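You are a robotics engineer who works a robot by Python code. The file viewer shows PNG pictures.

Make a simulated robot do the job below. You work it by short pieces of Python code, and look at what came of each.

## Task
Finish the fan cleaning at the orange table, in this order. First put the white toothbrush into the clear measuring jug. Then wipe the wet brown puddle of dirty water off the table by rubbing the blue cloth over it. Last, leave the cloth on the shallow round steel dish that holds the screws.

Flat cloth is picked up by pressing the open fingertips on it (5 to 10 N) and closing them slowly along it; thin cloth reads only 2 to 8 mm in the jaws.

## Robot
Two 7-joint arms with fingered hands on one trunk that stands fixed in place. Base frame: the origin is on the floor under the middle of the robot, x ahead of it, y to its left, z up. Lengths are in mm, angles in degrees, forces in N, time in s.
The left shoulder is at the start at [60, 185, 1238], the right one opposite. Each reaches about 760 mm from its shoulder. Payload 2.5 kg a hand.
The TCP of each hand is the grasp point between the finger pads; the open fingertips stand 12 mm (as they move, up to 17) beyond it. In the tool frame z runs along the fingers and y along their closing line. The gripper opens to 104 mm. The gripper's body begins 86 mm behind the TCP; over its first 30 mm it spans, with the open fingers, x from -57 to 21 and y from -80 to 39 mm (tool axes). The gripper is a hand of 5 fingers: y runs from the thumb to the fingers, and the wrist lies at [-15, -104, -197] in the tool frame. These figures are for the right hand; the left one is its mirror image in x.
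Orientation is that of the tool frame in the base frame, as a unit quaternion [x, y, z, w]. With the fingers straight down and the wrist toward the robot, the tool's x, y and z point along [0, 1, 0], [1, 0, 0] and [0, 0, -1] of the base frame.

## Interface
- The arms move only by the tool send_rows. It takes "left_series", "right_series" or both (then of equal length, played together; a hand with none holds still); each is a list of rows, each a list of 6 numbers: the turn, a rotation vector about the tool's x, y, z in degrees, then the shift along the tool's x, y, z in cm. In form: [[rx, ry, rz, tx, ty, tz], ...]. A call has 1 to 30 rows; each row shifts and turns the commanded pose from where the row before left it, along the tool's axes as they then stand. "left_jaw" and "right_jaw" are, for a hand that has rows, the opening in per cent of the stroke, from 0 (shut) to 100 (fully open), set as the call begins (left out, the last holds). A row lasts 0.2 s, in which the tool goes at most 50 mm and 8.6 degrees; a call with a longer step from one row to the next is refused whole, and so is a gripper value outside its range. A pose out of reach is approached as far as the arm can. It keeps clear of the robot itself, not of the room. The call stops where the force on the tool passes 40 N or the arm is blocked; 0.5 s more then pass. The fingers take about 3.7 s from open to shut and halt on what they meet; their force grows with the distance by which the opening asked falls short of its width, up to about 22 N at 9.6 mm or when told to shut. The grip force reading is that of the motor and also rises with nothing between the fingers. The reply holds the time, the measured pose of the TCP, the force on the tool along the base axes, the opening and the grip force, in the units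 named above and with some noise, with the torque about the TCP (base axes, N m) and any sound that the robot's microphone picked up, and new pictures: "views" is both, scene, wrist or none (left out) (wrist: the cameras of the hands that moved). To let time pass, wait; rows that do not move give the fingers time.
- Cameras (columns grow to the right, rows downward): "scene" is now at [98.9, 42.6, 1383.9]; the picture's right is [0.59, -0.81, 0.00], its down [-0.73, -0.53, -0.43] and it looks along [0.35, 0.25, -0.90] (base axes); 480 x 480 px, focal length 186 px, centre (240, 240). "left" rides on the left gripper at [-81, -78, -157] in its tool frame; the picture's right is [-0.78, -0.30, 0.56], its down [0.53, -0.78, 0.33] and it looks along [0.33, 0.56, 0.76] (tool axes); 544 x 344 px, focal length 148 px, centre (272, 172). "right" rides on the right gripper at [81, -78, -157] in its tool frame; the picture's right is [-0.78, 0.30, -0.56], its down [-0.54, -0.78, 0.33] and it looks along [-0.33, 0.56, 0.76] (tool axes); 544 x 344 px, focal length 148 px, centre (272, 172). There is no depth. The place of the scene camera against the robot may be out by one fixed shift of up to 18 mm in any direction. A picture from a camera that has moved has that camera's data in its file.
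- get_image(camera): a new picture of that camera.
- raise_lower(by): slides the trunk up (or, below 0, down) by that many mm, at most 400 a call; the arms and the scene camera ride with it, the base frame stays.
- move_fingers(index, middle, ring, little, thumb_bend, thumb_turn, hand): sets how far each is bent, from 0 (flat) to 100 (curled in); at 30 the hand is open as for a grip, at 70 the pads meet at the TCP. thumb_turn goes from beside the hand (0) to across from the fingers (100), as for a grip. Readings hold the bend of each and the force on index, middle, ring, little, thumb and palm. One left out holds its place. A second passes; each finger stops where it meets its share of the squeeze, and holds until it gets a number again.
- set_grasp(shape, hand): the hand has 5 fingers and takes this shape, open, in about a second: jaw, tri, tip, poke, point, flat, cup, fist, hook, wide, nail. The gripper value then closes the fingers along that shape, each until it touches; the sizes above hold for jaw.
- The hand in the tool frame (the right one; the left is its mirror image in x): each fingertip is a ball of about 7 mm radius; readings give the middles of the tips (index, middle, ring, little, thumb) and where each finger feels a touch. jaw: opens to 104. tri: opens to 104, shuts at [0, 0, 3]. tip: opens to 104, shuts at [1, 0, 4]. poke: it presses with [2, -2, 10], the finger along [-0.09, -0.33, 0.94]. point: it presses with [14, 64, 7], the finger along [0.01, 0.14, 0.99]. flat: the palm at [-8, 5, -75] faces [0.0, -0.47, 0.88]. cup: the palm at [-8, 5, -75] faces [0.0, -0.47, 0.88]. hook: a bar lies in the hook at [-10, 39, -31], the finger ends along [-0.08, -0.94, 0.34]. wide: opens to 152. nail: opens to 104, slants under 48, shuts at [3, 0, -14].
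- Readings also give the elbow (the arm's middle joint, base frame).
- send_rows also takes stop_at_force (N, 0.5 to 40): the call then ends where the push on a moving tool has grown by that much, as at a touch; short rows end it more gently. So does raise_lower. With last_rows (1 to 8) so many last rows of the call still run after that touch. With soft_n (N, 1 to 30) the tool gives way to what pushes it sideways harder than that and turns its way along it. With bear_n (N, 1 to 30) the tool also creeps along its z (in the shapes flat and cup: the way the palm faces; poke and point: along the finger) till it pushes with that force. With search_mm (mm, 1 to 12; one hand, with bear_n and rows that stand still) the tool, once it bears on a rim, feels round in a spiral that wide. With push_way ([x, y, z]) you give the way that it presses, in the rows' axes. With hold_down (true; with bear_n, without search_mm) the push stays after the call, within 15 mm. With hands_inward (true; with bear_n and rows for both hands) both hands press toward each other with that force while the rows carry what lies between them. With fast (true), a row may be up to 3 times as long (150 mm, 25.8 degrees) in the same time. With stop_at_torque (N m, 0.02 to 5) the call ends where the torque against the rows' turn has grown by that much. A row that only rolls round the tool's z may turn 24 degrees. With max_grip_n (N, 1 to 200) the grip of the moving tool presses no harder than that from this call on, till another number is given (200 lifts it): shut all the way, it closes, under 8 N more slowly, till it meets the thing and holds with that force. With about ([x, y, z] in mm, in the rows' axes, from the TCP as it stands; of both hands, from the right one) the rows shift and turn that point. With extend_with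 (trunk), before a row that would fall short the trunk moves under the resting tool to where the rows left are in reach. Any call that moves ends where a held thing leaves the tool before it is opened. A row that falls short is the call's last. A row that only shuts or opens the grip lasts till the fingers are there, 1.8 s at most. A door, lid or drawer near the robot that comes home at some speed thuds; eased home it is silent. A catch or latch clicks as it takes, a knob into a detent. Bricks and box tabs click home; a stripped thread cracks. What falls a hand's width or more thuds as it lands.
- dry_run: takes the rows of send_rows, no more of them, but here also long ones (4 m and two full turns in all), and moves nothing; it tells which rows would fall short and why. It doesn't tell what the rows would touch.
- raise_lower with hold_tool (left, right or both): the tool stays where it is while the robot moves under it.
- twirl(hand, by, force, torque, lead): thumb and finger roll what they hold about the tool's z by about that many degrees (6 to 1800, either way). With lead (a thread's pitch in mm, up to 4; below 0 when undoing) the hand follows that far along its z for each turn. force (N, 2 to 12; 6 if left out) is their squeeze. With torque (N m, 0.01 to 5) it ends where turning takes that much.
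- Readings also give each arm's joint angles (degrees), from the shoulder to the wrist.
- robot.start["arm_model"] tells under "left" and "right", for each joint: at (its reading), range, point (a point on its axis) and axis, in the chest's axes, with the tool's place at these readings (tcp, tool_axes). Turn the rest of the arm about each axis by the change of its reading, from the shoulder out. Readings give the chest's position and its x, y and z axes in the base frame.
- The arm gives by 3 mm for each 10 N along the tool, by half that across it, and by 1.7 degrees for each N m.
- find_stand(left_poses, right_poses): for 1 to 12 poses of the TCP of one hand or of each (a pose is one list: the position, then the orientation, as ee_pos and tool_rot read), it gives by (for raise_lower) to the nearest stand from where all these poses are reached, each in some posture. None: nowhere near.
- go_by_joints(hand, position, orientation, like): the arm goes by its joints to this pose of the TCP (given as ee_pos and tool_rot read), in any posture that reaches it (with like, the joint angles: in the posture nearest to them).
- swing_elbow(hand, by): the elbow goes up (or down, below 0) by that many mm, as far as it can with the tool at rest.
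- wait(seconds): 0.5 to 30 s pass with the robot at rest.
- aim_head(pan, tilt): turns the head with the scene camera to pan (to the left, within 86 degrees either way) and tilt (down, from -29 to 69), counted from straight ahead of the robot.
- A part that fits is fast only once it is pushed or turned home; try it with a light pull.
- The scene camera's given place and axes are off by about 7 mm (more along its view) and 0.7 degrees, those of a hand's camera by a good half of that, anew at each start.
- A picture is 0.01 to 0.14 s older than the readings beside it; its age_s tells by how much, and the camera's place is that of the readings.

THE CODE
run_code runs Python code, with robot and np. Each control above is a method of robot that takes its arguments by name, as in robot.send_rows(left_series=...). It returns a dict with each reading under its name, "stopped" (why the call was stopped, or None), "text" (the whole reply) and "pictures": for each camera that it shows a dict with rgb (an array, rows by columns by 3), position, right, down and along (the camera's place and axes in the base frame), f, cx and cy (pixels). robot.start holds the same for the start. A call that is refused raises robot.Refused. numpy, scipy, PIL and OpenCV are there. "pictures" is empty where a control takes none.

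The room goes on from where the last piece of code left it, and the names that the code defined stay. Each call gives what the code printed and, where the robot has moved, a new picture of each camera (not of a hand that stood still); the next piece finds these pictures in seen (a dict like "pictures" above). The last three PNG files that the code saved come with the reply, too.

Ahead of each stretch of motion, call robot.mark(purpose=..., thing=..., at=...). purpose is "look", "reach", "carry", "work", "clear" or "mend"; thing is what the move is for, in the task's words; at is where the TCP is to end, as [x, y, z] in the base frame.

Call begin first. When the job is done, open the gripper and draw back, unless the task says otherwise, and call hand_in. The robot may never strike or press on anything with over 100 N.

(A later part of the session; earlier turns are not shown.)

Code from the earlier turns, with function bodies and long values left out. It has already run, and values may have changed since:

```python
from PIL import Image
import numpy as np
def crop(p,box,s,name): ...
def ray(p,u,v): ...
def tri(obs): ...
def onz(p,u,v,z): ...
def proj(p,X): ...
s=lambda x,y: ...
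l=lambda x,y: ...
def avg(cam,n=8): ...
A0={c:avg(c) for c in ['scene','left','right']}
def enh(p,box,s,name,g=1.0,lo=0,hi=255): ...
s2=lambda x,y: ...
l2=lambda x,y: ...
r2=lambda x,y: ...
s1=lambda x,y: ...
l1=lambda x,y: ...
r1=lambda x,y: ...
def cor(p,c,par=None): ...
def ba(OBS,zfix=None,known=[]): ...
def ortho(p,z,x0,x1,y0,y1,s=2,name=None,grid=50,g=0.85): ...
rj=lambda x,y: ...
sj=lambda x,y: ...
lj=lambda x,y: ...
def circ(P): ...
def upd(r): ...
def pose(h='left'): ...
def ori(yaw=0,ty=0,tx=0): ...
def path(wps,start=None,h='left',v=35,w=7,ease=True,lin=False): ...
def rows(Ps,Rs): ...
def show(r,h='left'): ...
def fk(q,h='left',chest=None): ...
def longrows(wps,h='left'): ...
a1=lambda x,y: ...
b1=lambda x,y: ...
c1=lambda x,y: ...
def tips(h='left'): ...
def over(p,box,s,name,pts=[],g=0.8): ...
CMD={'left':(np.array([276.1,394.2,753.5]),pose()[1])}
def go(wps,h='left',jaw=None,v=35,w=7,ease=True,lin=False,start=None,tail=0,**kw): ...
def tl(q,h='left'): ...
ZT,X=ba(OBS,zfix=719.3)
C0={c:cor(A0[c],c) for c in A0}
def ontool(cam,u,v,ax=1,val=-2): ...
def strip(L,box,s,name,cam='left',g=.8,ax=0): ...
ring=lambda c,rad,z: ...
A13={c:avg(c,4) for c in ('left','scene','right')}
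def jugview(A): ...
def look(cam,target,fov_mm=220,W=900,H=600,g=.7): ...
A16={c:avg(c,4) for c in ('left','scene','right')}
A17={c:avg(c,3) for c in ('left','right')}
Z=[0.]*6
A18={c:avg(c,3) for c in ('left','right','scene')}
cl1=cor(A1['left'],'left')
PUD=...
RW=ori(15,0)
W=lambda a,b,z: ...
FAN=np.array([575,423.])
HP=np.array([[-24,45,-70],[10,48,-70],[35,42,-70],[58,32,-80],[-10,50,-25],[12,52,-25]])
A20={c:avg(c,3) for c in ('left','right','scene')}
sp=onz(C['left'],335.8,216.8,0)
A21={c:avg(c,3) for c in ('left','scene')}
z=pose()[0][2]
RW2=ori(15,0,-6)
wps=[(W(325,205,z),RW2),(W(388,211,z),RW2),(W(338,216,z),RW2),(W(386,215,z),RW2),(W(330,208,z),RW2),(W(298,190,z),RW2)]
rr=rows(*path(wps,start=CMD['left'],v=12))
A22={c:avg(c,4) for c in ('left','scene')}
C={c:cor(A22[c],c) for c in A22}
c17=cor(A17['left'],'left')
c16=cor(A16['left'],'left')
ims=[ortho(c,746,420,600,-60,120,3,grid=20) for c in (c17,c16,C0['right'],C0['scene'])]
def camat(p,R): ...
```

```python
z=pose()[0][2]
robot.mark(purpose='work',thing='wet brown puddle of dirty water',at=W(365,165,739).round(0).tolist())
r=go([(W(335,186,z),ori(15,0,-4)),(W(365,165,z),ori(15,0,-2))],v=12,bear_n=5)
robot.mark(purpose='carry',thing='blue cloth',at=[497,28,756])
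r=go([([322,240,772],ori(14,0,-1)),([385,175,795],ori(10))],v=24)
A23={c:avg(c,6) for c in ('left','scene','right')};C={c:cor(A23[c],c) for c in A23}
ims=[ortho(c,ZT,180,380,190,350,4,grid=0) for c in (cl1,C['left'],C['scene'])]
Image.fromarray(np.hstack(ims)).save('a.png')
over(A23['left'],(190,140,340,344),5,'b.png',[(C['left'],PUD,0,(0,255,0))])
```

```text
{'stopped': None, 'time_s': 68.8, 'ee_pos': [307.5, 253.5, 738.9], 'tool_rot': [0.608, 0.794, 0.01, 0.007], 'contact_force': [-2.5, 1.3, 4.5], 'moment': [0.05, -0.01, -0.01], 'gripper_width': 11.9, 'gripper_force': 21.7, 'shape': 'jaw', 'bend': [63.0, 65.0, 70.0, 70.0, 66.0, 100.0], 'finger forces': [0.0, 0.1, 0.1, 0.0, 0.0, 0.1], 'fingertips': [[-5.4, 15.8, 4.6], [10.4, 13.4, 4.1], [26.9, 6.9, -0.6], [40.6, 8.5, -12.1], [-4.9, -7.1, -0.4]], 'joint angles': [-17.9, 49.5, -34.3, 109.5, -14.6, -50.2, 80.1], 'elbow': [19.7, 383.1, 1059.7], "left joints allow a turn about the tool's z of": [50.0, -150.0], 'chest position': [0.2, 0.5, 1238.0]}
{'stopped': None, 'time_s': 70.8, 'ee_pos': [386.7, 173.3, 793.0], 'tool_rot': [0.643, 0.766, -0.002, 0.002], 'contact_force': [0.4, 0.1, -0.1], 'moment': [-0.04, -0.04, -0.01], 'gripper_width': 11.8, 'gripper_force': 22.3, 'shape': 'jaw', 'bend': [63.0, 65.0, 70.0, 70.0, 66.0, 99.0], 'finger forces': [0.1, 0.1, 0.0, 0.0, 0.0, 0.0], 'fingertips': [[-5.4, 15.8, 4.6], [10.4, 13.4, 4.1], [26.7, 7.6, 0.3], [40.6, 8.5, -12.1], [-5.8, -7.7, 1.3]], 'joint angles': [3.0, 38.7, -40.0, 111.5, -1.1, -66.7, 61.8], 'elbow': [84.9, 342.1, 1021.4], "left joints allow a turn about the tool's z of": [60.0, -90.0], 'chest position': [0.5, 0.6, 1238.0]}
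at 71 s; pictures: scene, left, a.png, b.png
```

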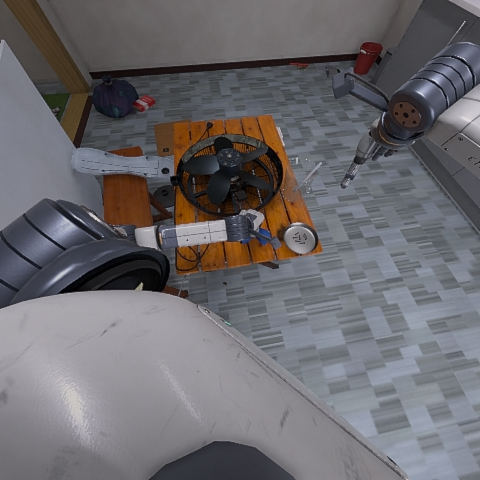

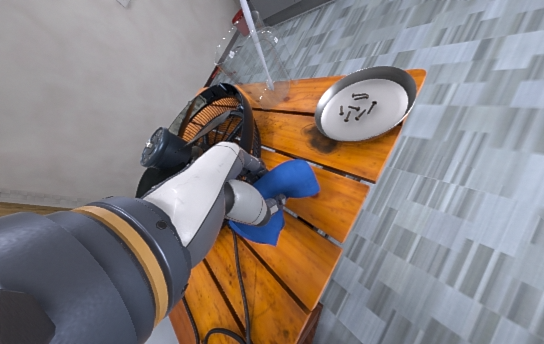

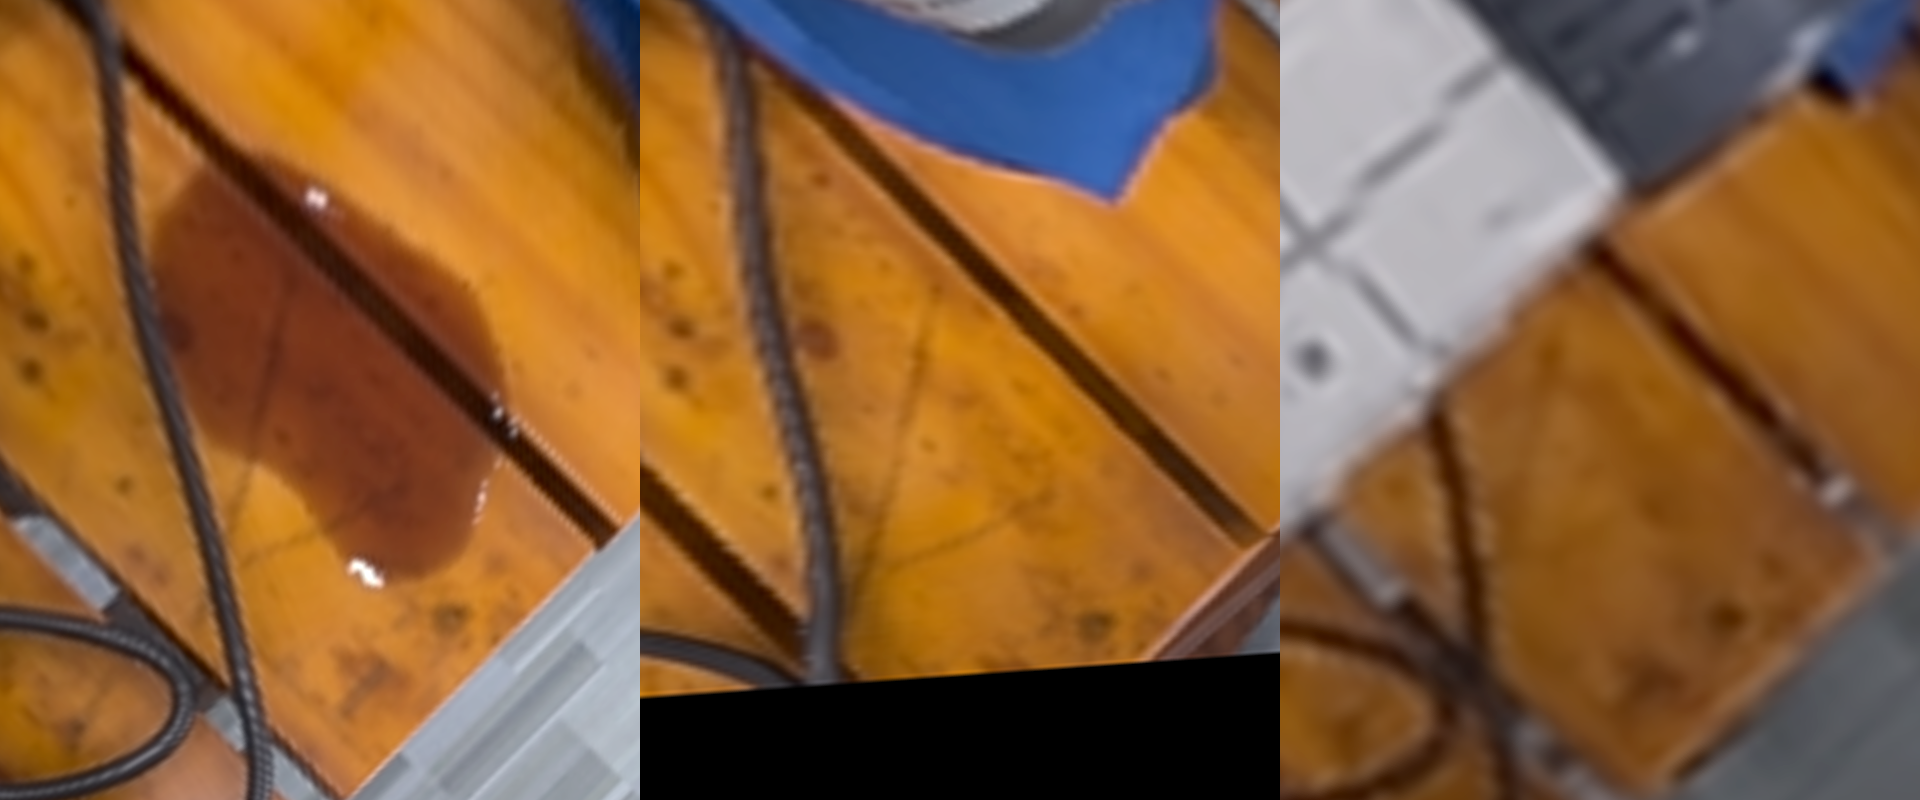

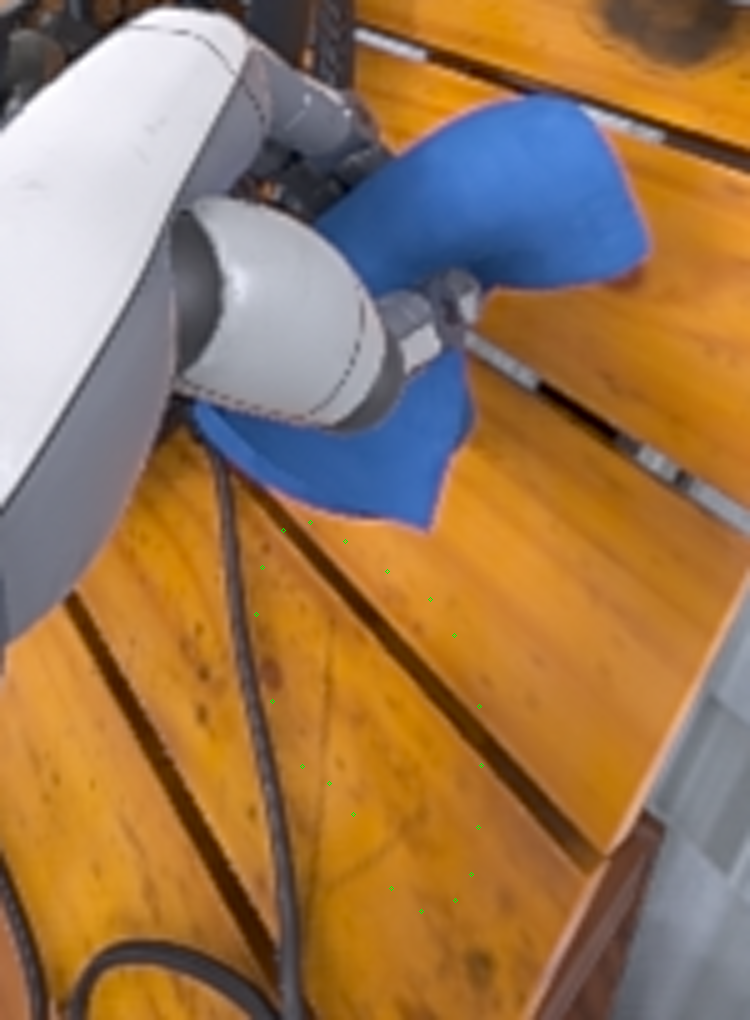

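```python
RD=ori(8)
wps=[([470,65,797],RD),([497,28,782],RD),([497,27,758],RD)]
t=robot.dry_run(left_series=rows(*path(wps,start=CMD['left'],v=20)))['text'];print(t)
if t.startswith('every row'):
    r=go(wps,v=20)
A24={c:avg(c,3) for c in ('left','scene','right')};C={c:cor(A24[c],c) for c in A24}
enh(A24['left'],(190,110,380,290),5,'a.png',.9)
enh(A24['right'],(130,170,260,300),6,'b.png',.9)
```

```text
every row is in reach
left fingertips at the last pose, as now bent (base frame): [[513.0, 21.0, 754.0], [508.0, 38.0, 755.0], [501.0, 53.0, 759.0], [500.0, 68.0, 771.0], [490.0, 18.0, 758.0]]
{'stopped': None, 'time_s': 74.3, 'ee_pos': [495.9, 23.1, 758.8], 'tool_rot': [0.657, 0.754, -0.003, 0.005], 'contact_force': [0.2, 0.4, -0.5], 'moment': [0.03, 0.02, 0.03], 'gripper_width': 11.6, 'gripper_force': 21.8, 'shape': 'jaw', 'bend': [63.0, 66.0, 70.0, 70.0, 66.0, 99.0], 'finger forces': [0.1, 0.1, 0.0, 0.0, 0.1, 0.0], 'fingertips': [[-5.4, 15.8, 4.6], [10.4, 13.4, 4.1], [26.7, 7.6, 0.3], [40.6, 8.5, -12.1], [-5.8, -7.7, 1.3]], 'joint angles': [27.0, 4.8, -48.9, 67.6, -8.1, -60.9, 59.8], 'elbow': [194.9, 191.3, 1004.9], "left joints allow a turn about the tool's z of": [90.0, -30.0], 'chest position': [-0.3, -0.1, 1239.1]}
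at 74 s; pictures: scene, left, a.png, b.png
```

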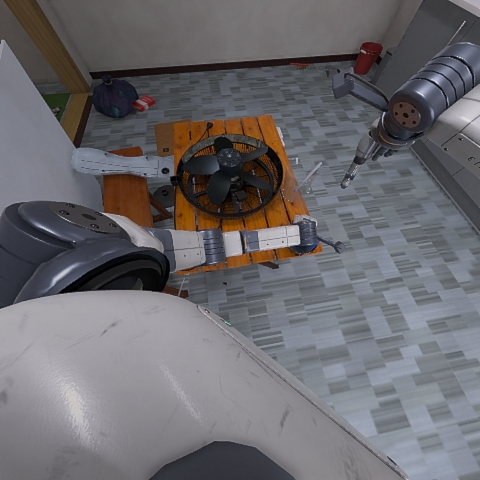

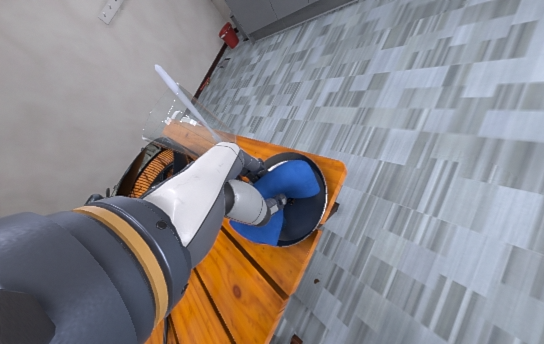

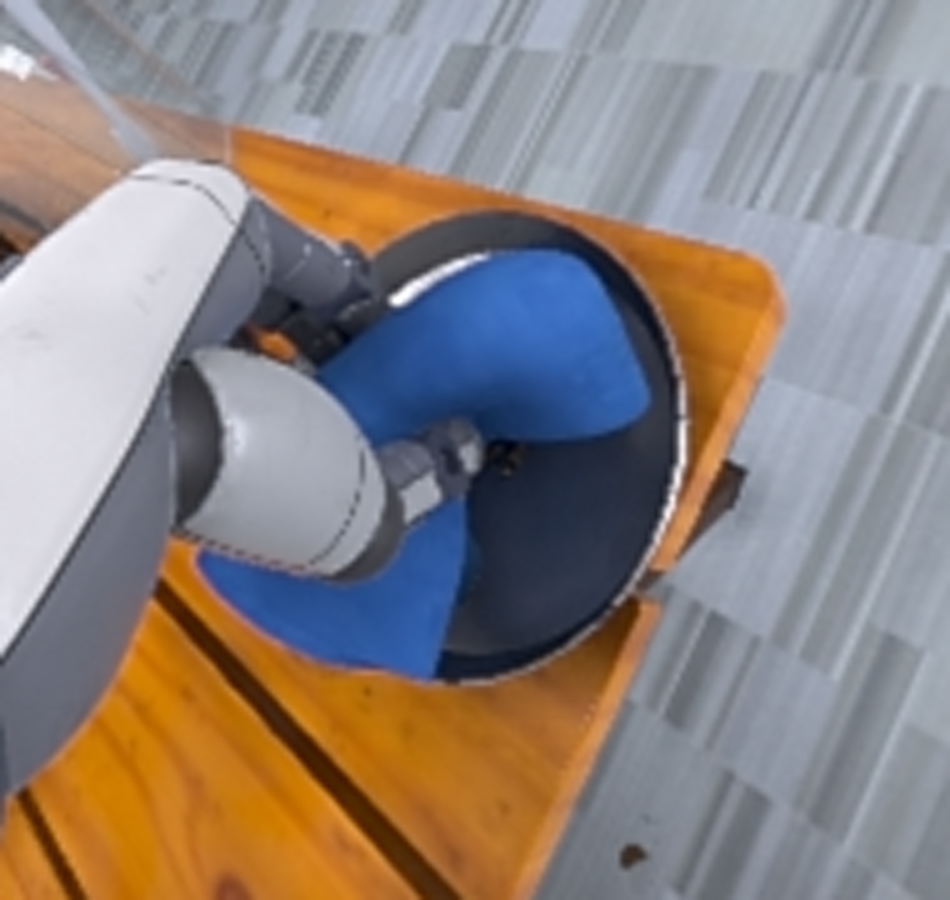

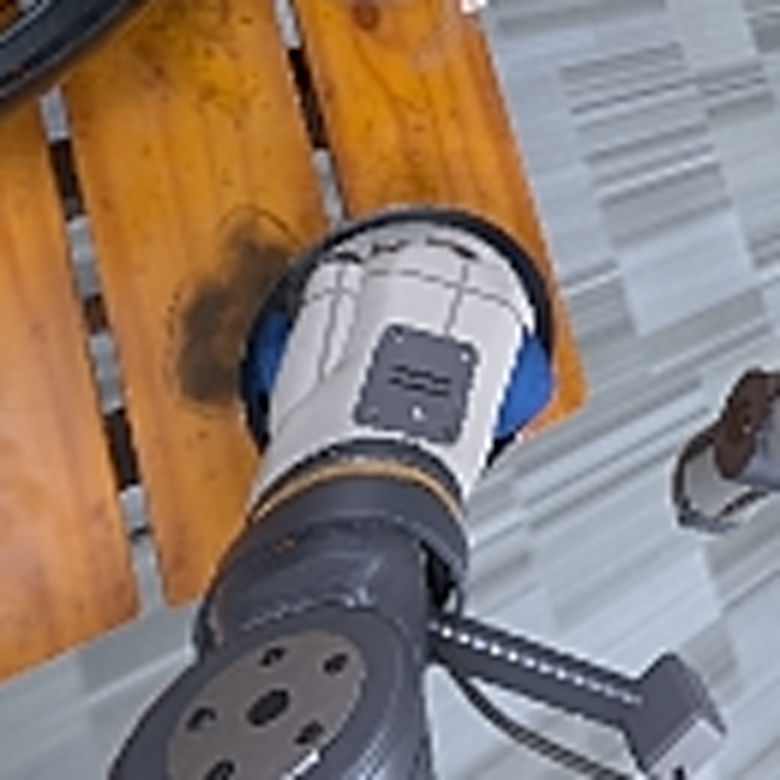

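```python
robot.mark(purpose='clear',thing='blue cloth',at=[497,27,760])
r=upd(robot.send_rows(left_series=[Z]*11,left_jaw=85));show(r)
A25={c:avg(c,3) for c in ('left','right')}
enh(A25['left'],(190,110,380,290),5,'a.png',.9)
enh(A25['right'],(130,170,260,300),6,'b.png',.9)
```

```text
{'stopped': None, 'time_s': 77.3, 'ee_pos': [495.9, 23.2, 758.9], 'tool_rot': [0.657, 0.754, -0.003, 0.005], 'contact_force': [0.2, 0.1, 0.8], 'mean force': [-0.02, -0.02, -0.09], 'moment': [-0.03, -0.01, -0.03], 'gripper_width': 86.8, 'gripper_force': 0.1, 'shape': 'jaw', 'bend': [36.0, 36.0, 36.0, 36.0, 37.0, 98.0], 'finger forces': [0.0, 0.0, 0.0, 0.0, 0.1, 0.1], 'fingertips': [[-5.2, 51.7, 3.9], [10.7, 50.6, 3.9], [28.5, 52.0, 0.6], [43.0, 51.1, -16.7], [0.2, -51.7, 2.8]], 'joint angles': [26.9, 4.8, -48.9, 67.7, -8.1, -60.9, 59.8], 'elbow': [194.4, 195.3, 1001.4], "left joints allow a turn about the tool's z of": [90.0, -30.0], 'chest position': [-0.3, -0.1, 1239.1]}
at 77 s; pictures: scene, left, a.png, b.png
```

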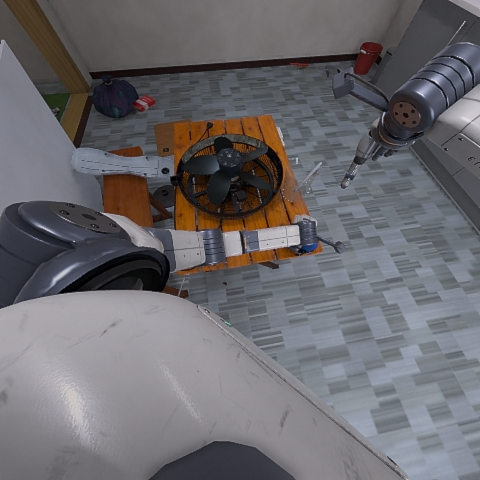

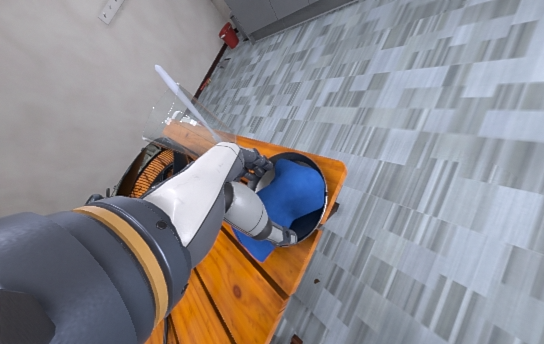

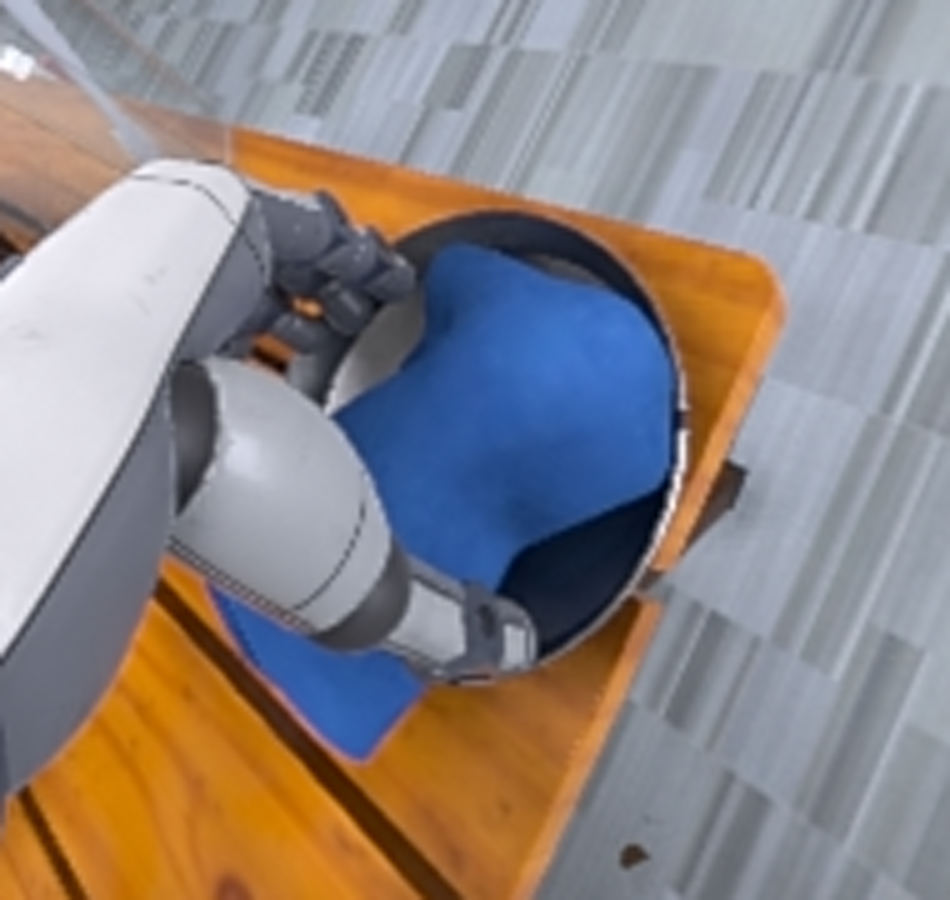

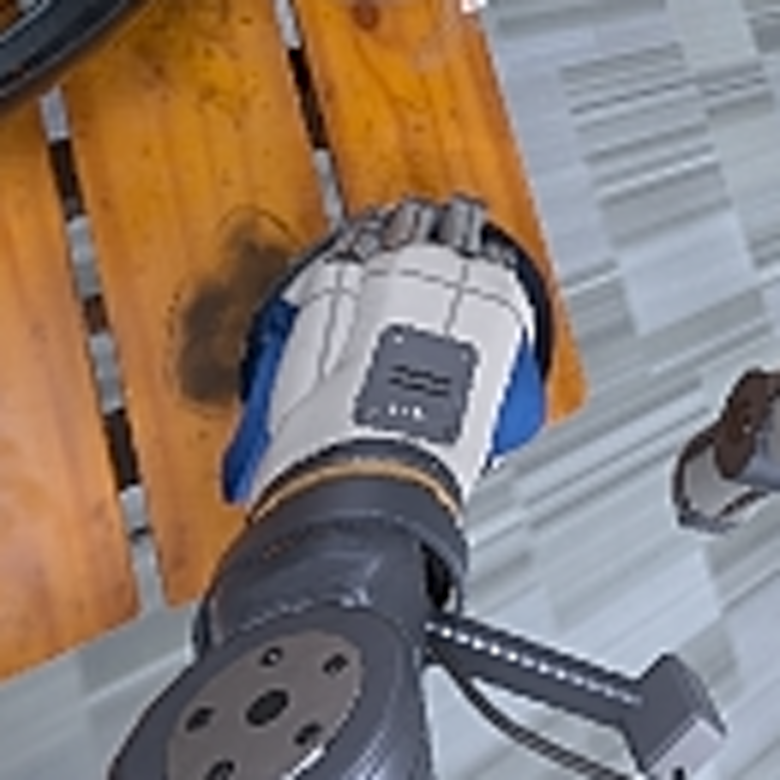

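```python
wps=[([492,34,815],RD),([430,160,920],ori(5)),([375,320,1060],ori(0))]
t=robot.dry_run(left_series=rows(*path(wps,start=CMD['left'],v=35)))['text'];print(t)
robot.mark(purpose='clear',thing='blue cloth',at=[375,320,1060])
if t.startswith('every row'):
    r=go(wps,v=35,jaw=100)
A26={c:avg(c,6) for c in ('left','scene','right')};C={c:cor(A26[c],c) for c in A26}
strip([A0,A26],(160,110,335,285),5,'a.png',cam='scene',ax=1)
strip([A0,A26],(0,90,260,344),3,'b.png',cam='right',ax=1)
Image.fromarray(np.hstack([look(C[c],[500,35,735],W=700,H=600,g=.9)['rgb'] for c in ('left','right')])).save('c.png')
```

```text
every row is in reach
left fingertips at the last pose, as now bent (base frame): [[425.0, 315.0, 1055.0], [425.0, 332.0, 1054.0], [426.0, 349.0, 1057.0], [425.0, 364.0, 1074.0], [322.0, 321.0, 1055.0]]
{'stopped': None, 'time_s': 80.8, 'ee_pos': [373.8, 317.5, 1060.0], 'tool_rot': [0.706, 0.708, -0.002, 0.005], 'contact_force': [-0.4, -0.5, 0.1], 'moment': [0.02, 0.02, 0.03], 'gripper_width': 101.6, 'gripper_force': 0.1, 'shape': 'jaw', 'bend': [31.0, 30.0, 30.0, 31.0, 30.0, 97.0], 'finger forces': [0.0, 0.0, 0.0, 0.1, 0.0, 0.0], 'fingertips': [[-6.4, 58.0, 2.6], [11.0, 59.3, 3.9], [27.7, 60.5, 0.0], [43.1, 56.3, -18.1], [-0.1, -58.7, 1.4]], 'joint angles': [-7.8, 64.6, 27.4, 130.8, 63.7, -86.8, 26.5], 'elbow': [62.7, 432.0, 1128.0], "left joints allow a turn about the tool's z of": [200.0, -50.0], 'chest position': [-1.1, 0.0, 1237.2]}
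at 81 s; pictures: scene, left, a.png, b.png, c.png
```

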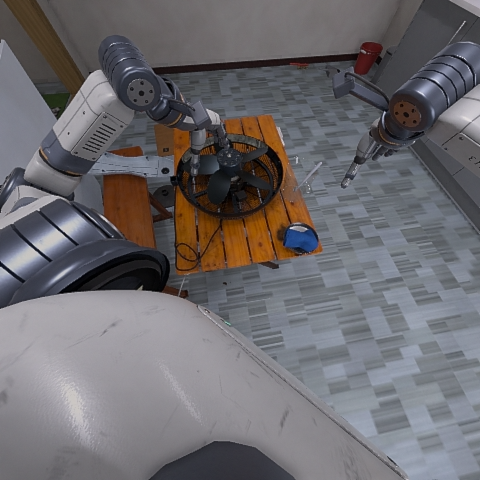

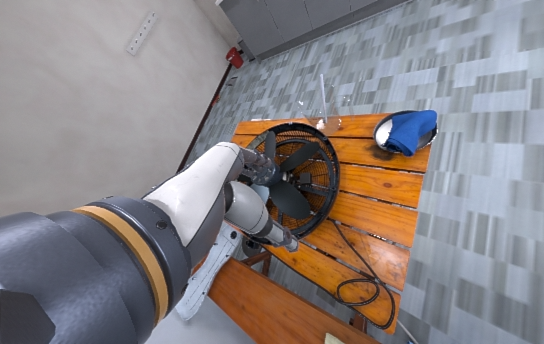

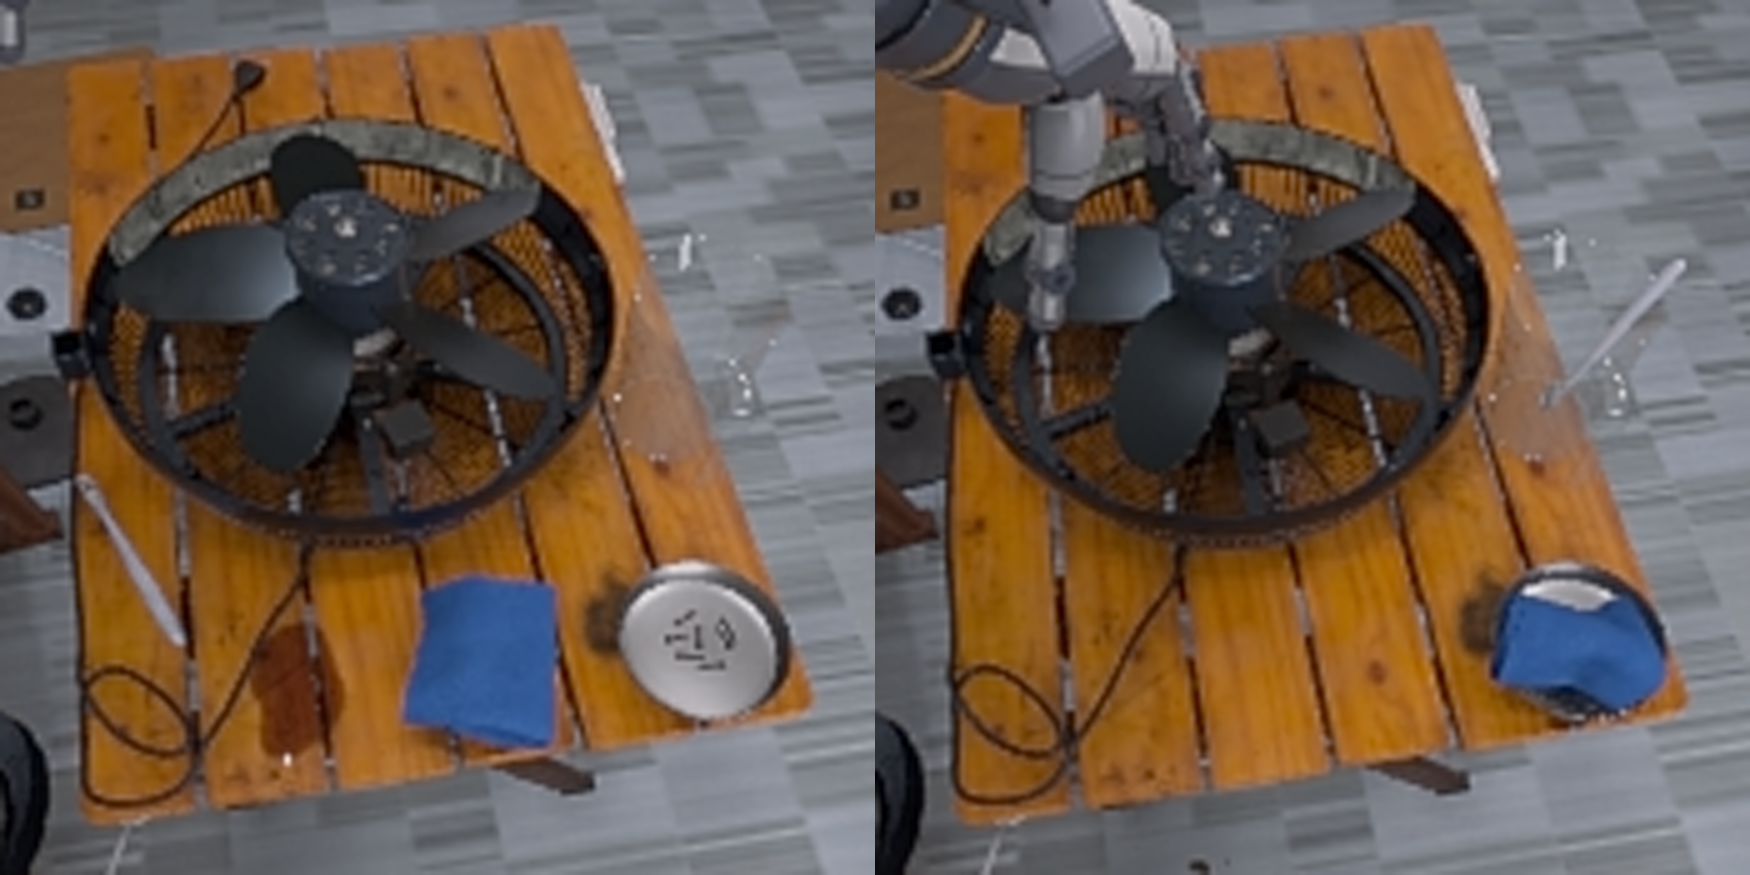

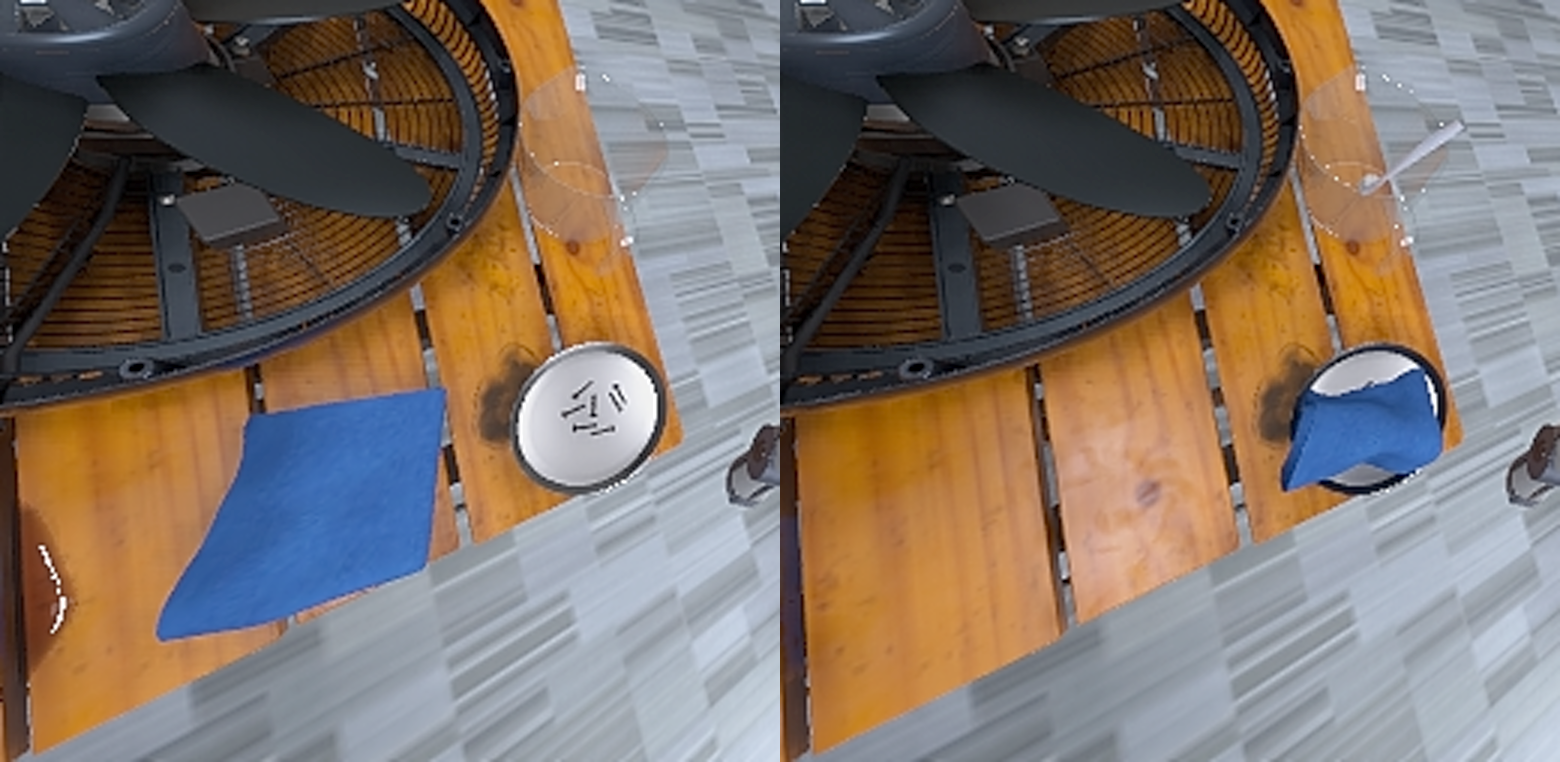

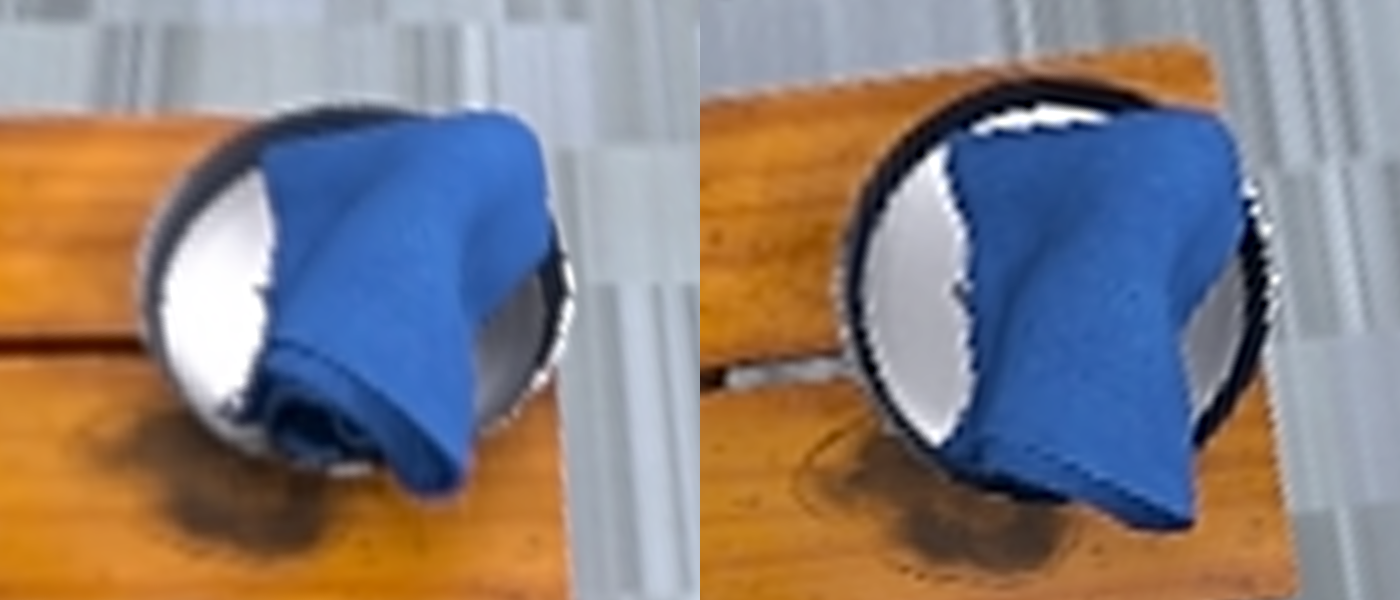

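```python
strip([A0,A13,A16,A18,A23,A26],(210,268,240,298),8,'a.png',cam='scene',ax=1)
ortho(cor(A22['left'],'left'),0,200,370,210,380,4,'b.png',grid=20)
```

```text
at 81 s; pictures: a.png, b.png
```

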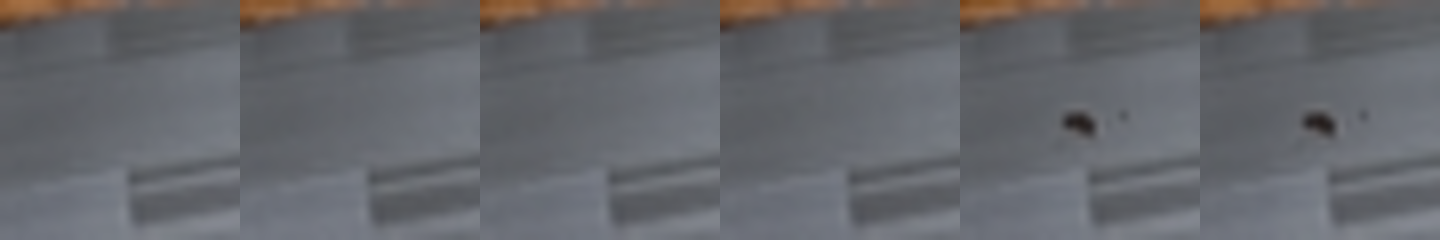

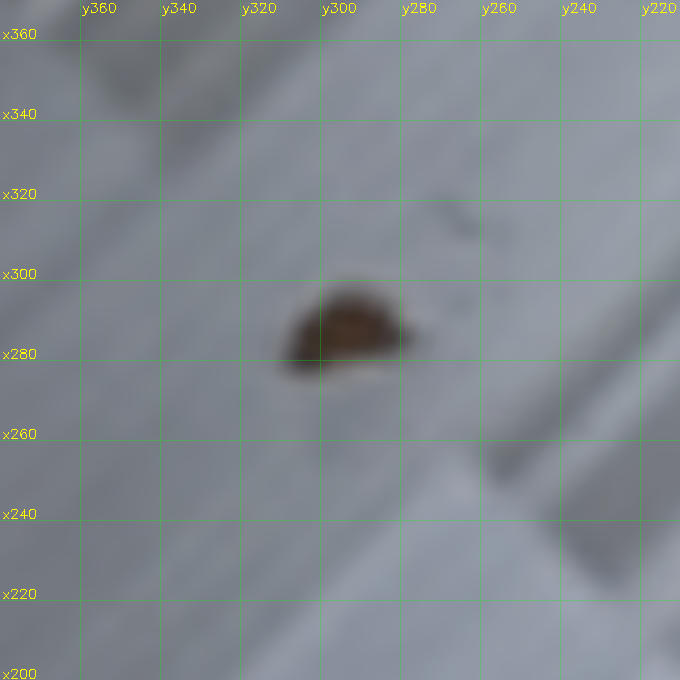

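Request:
hand_in()

```text
Handed in.
```

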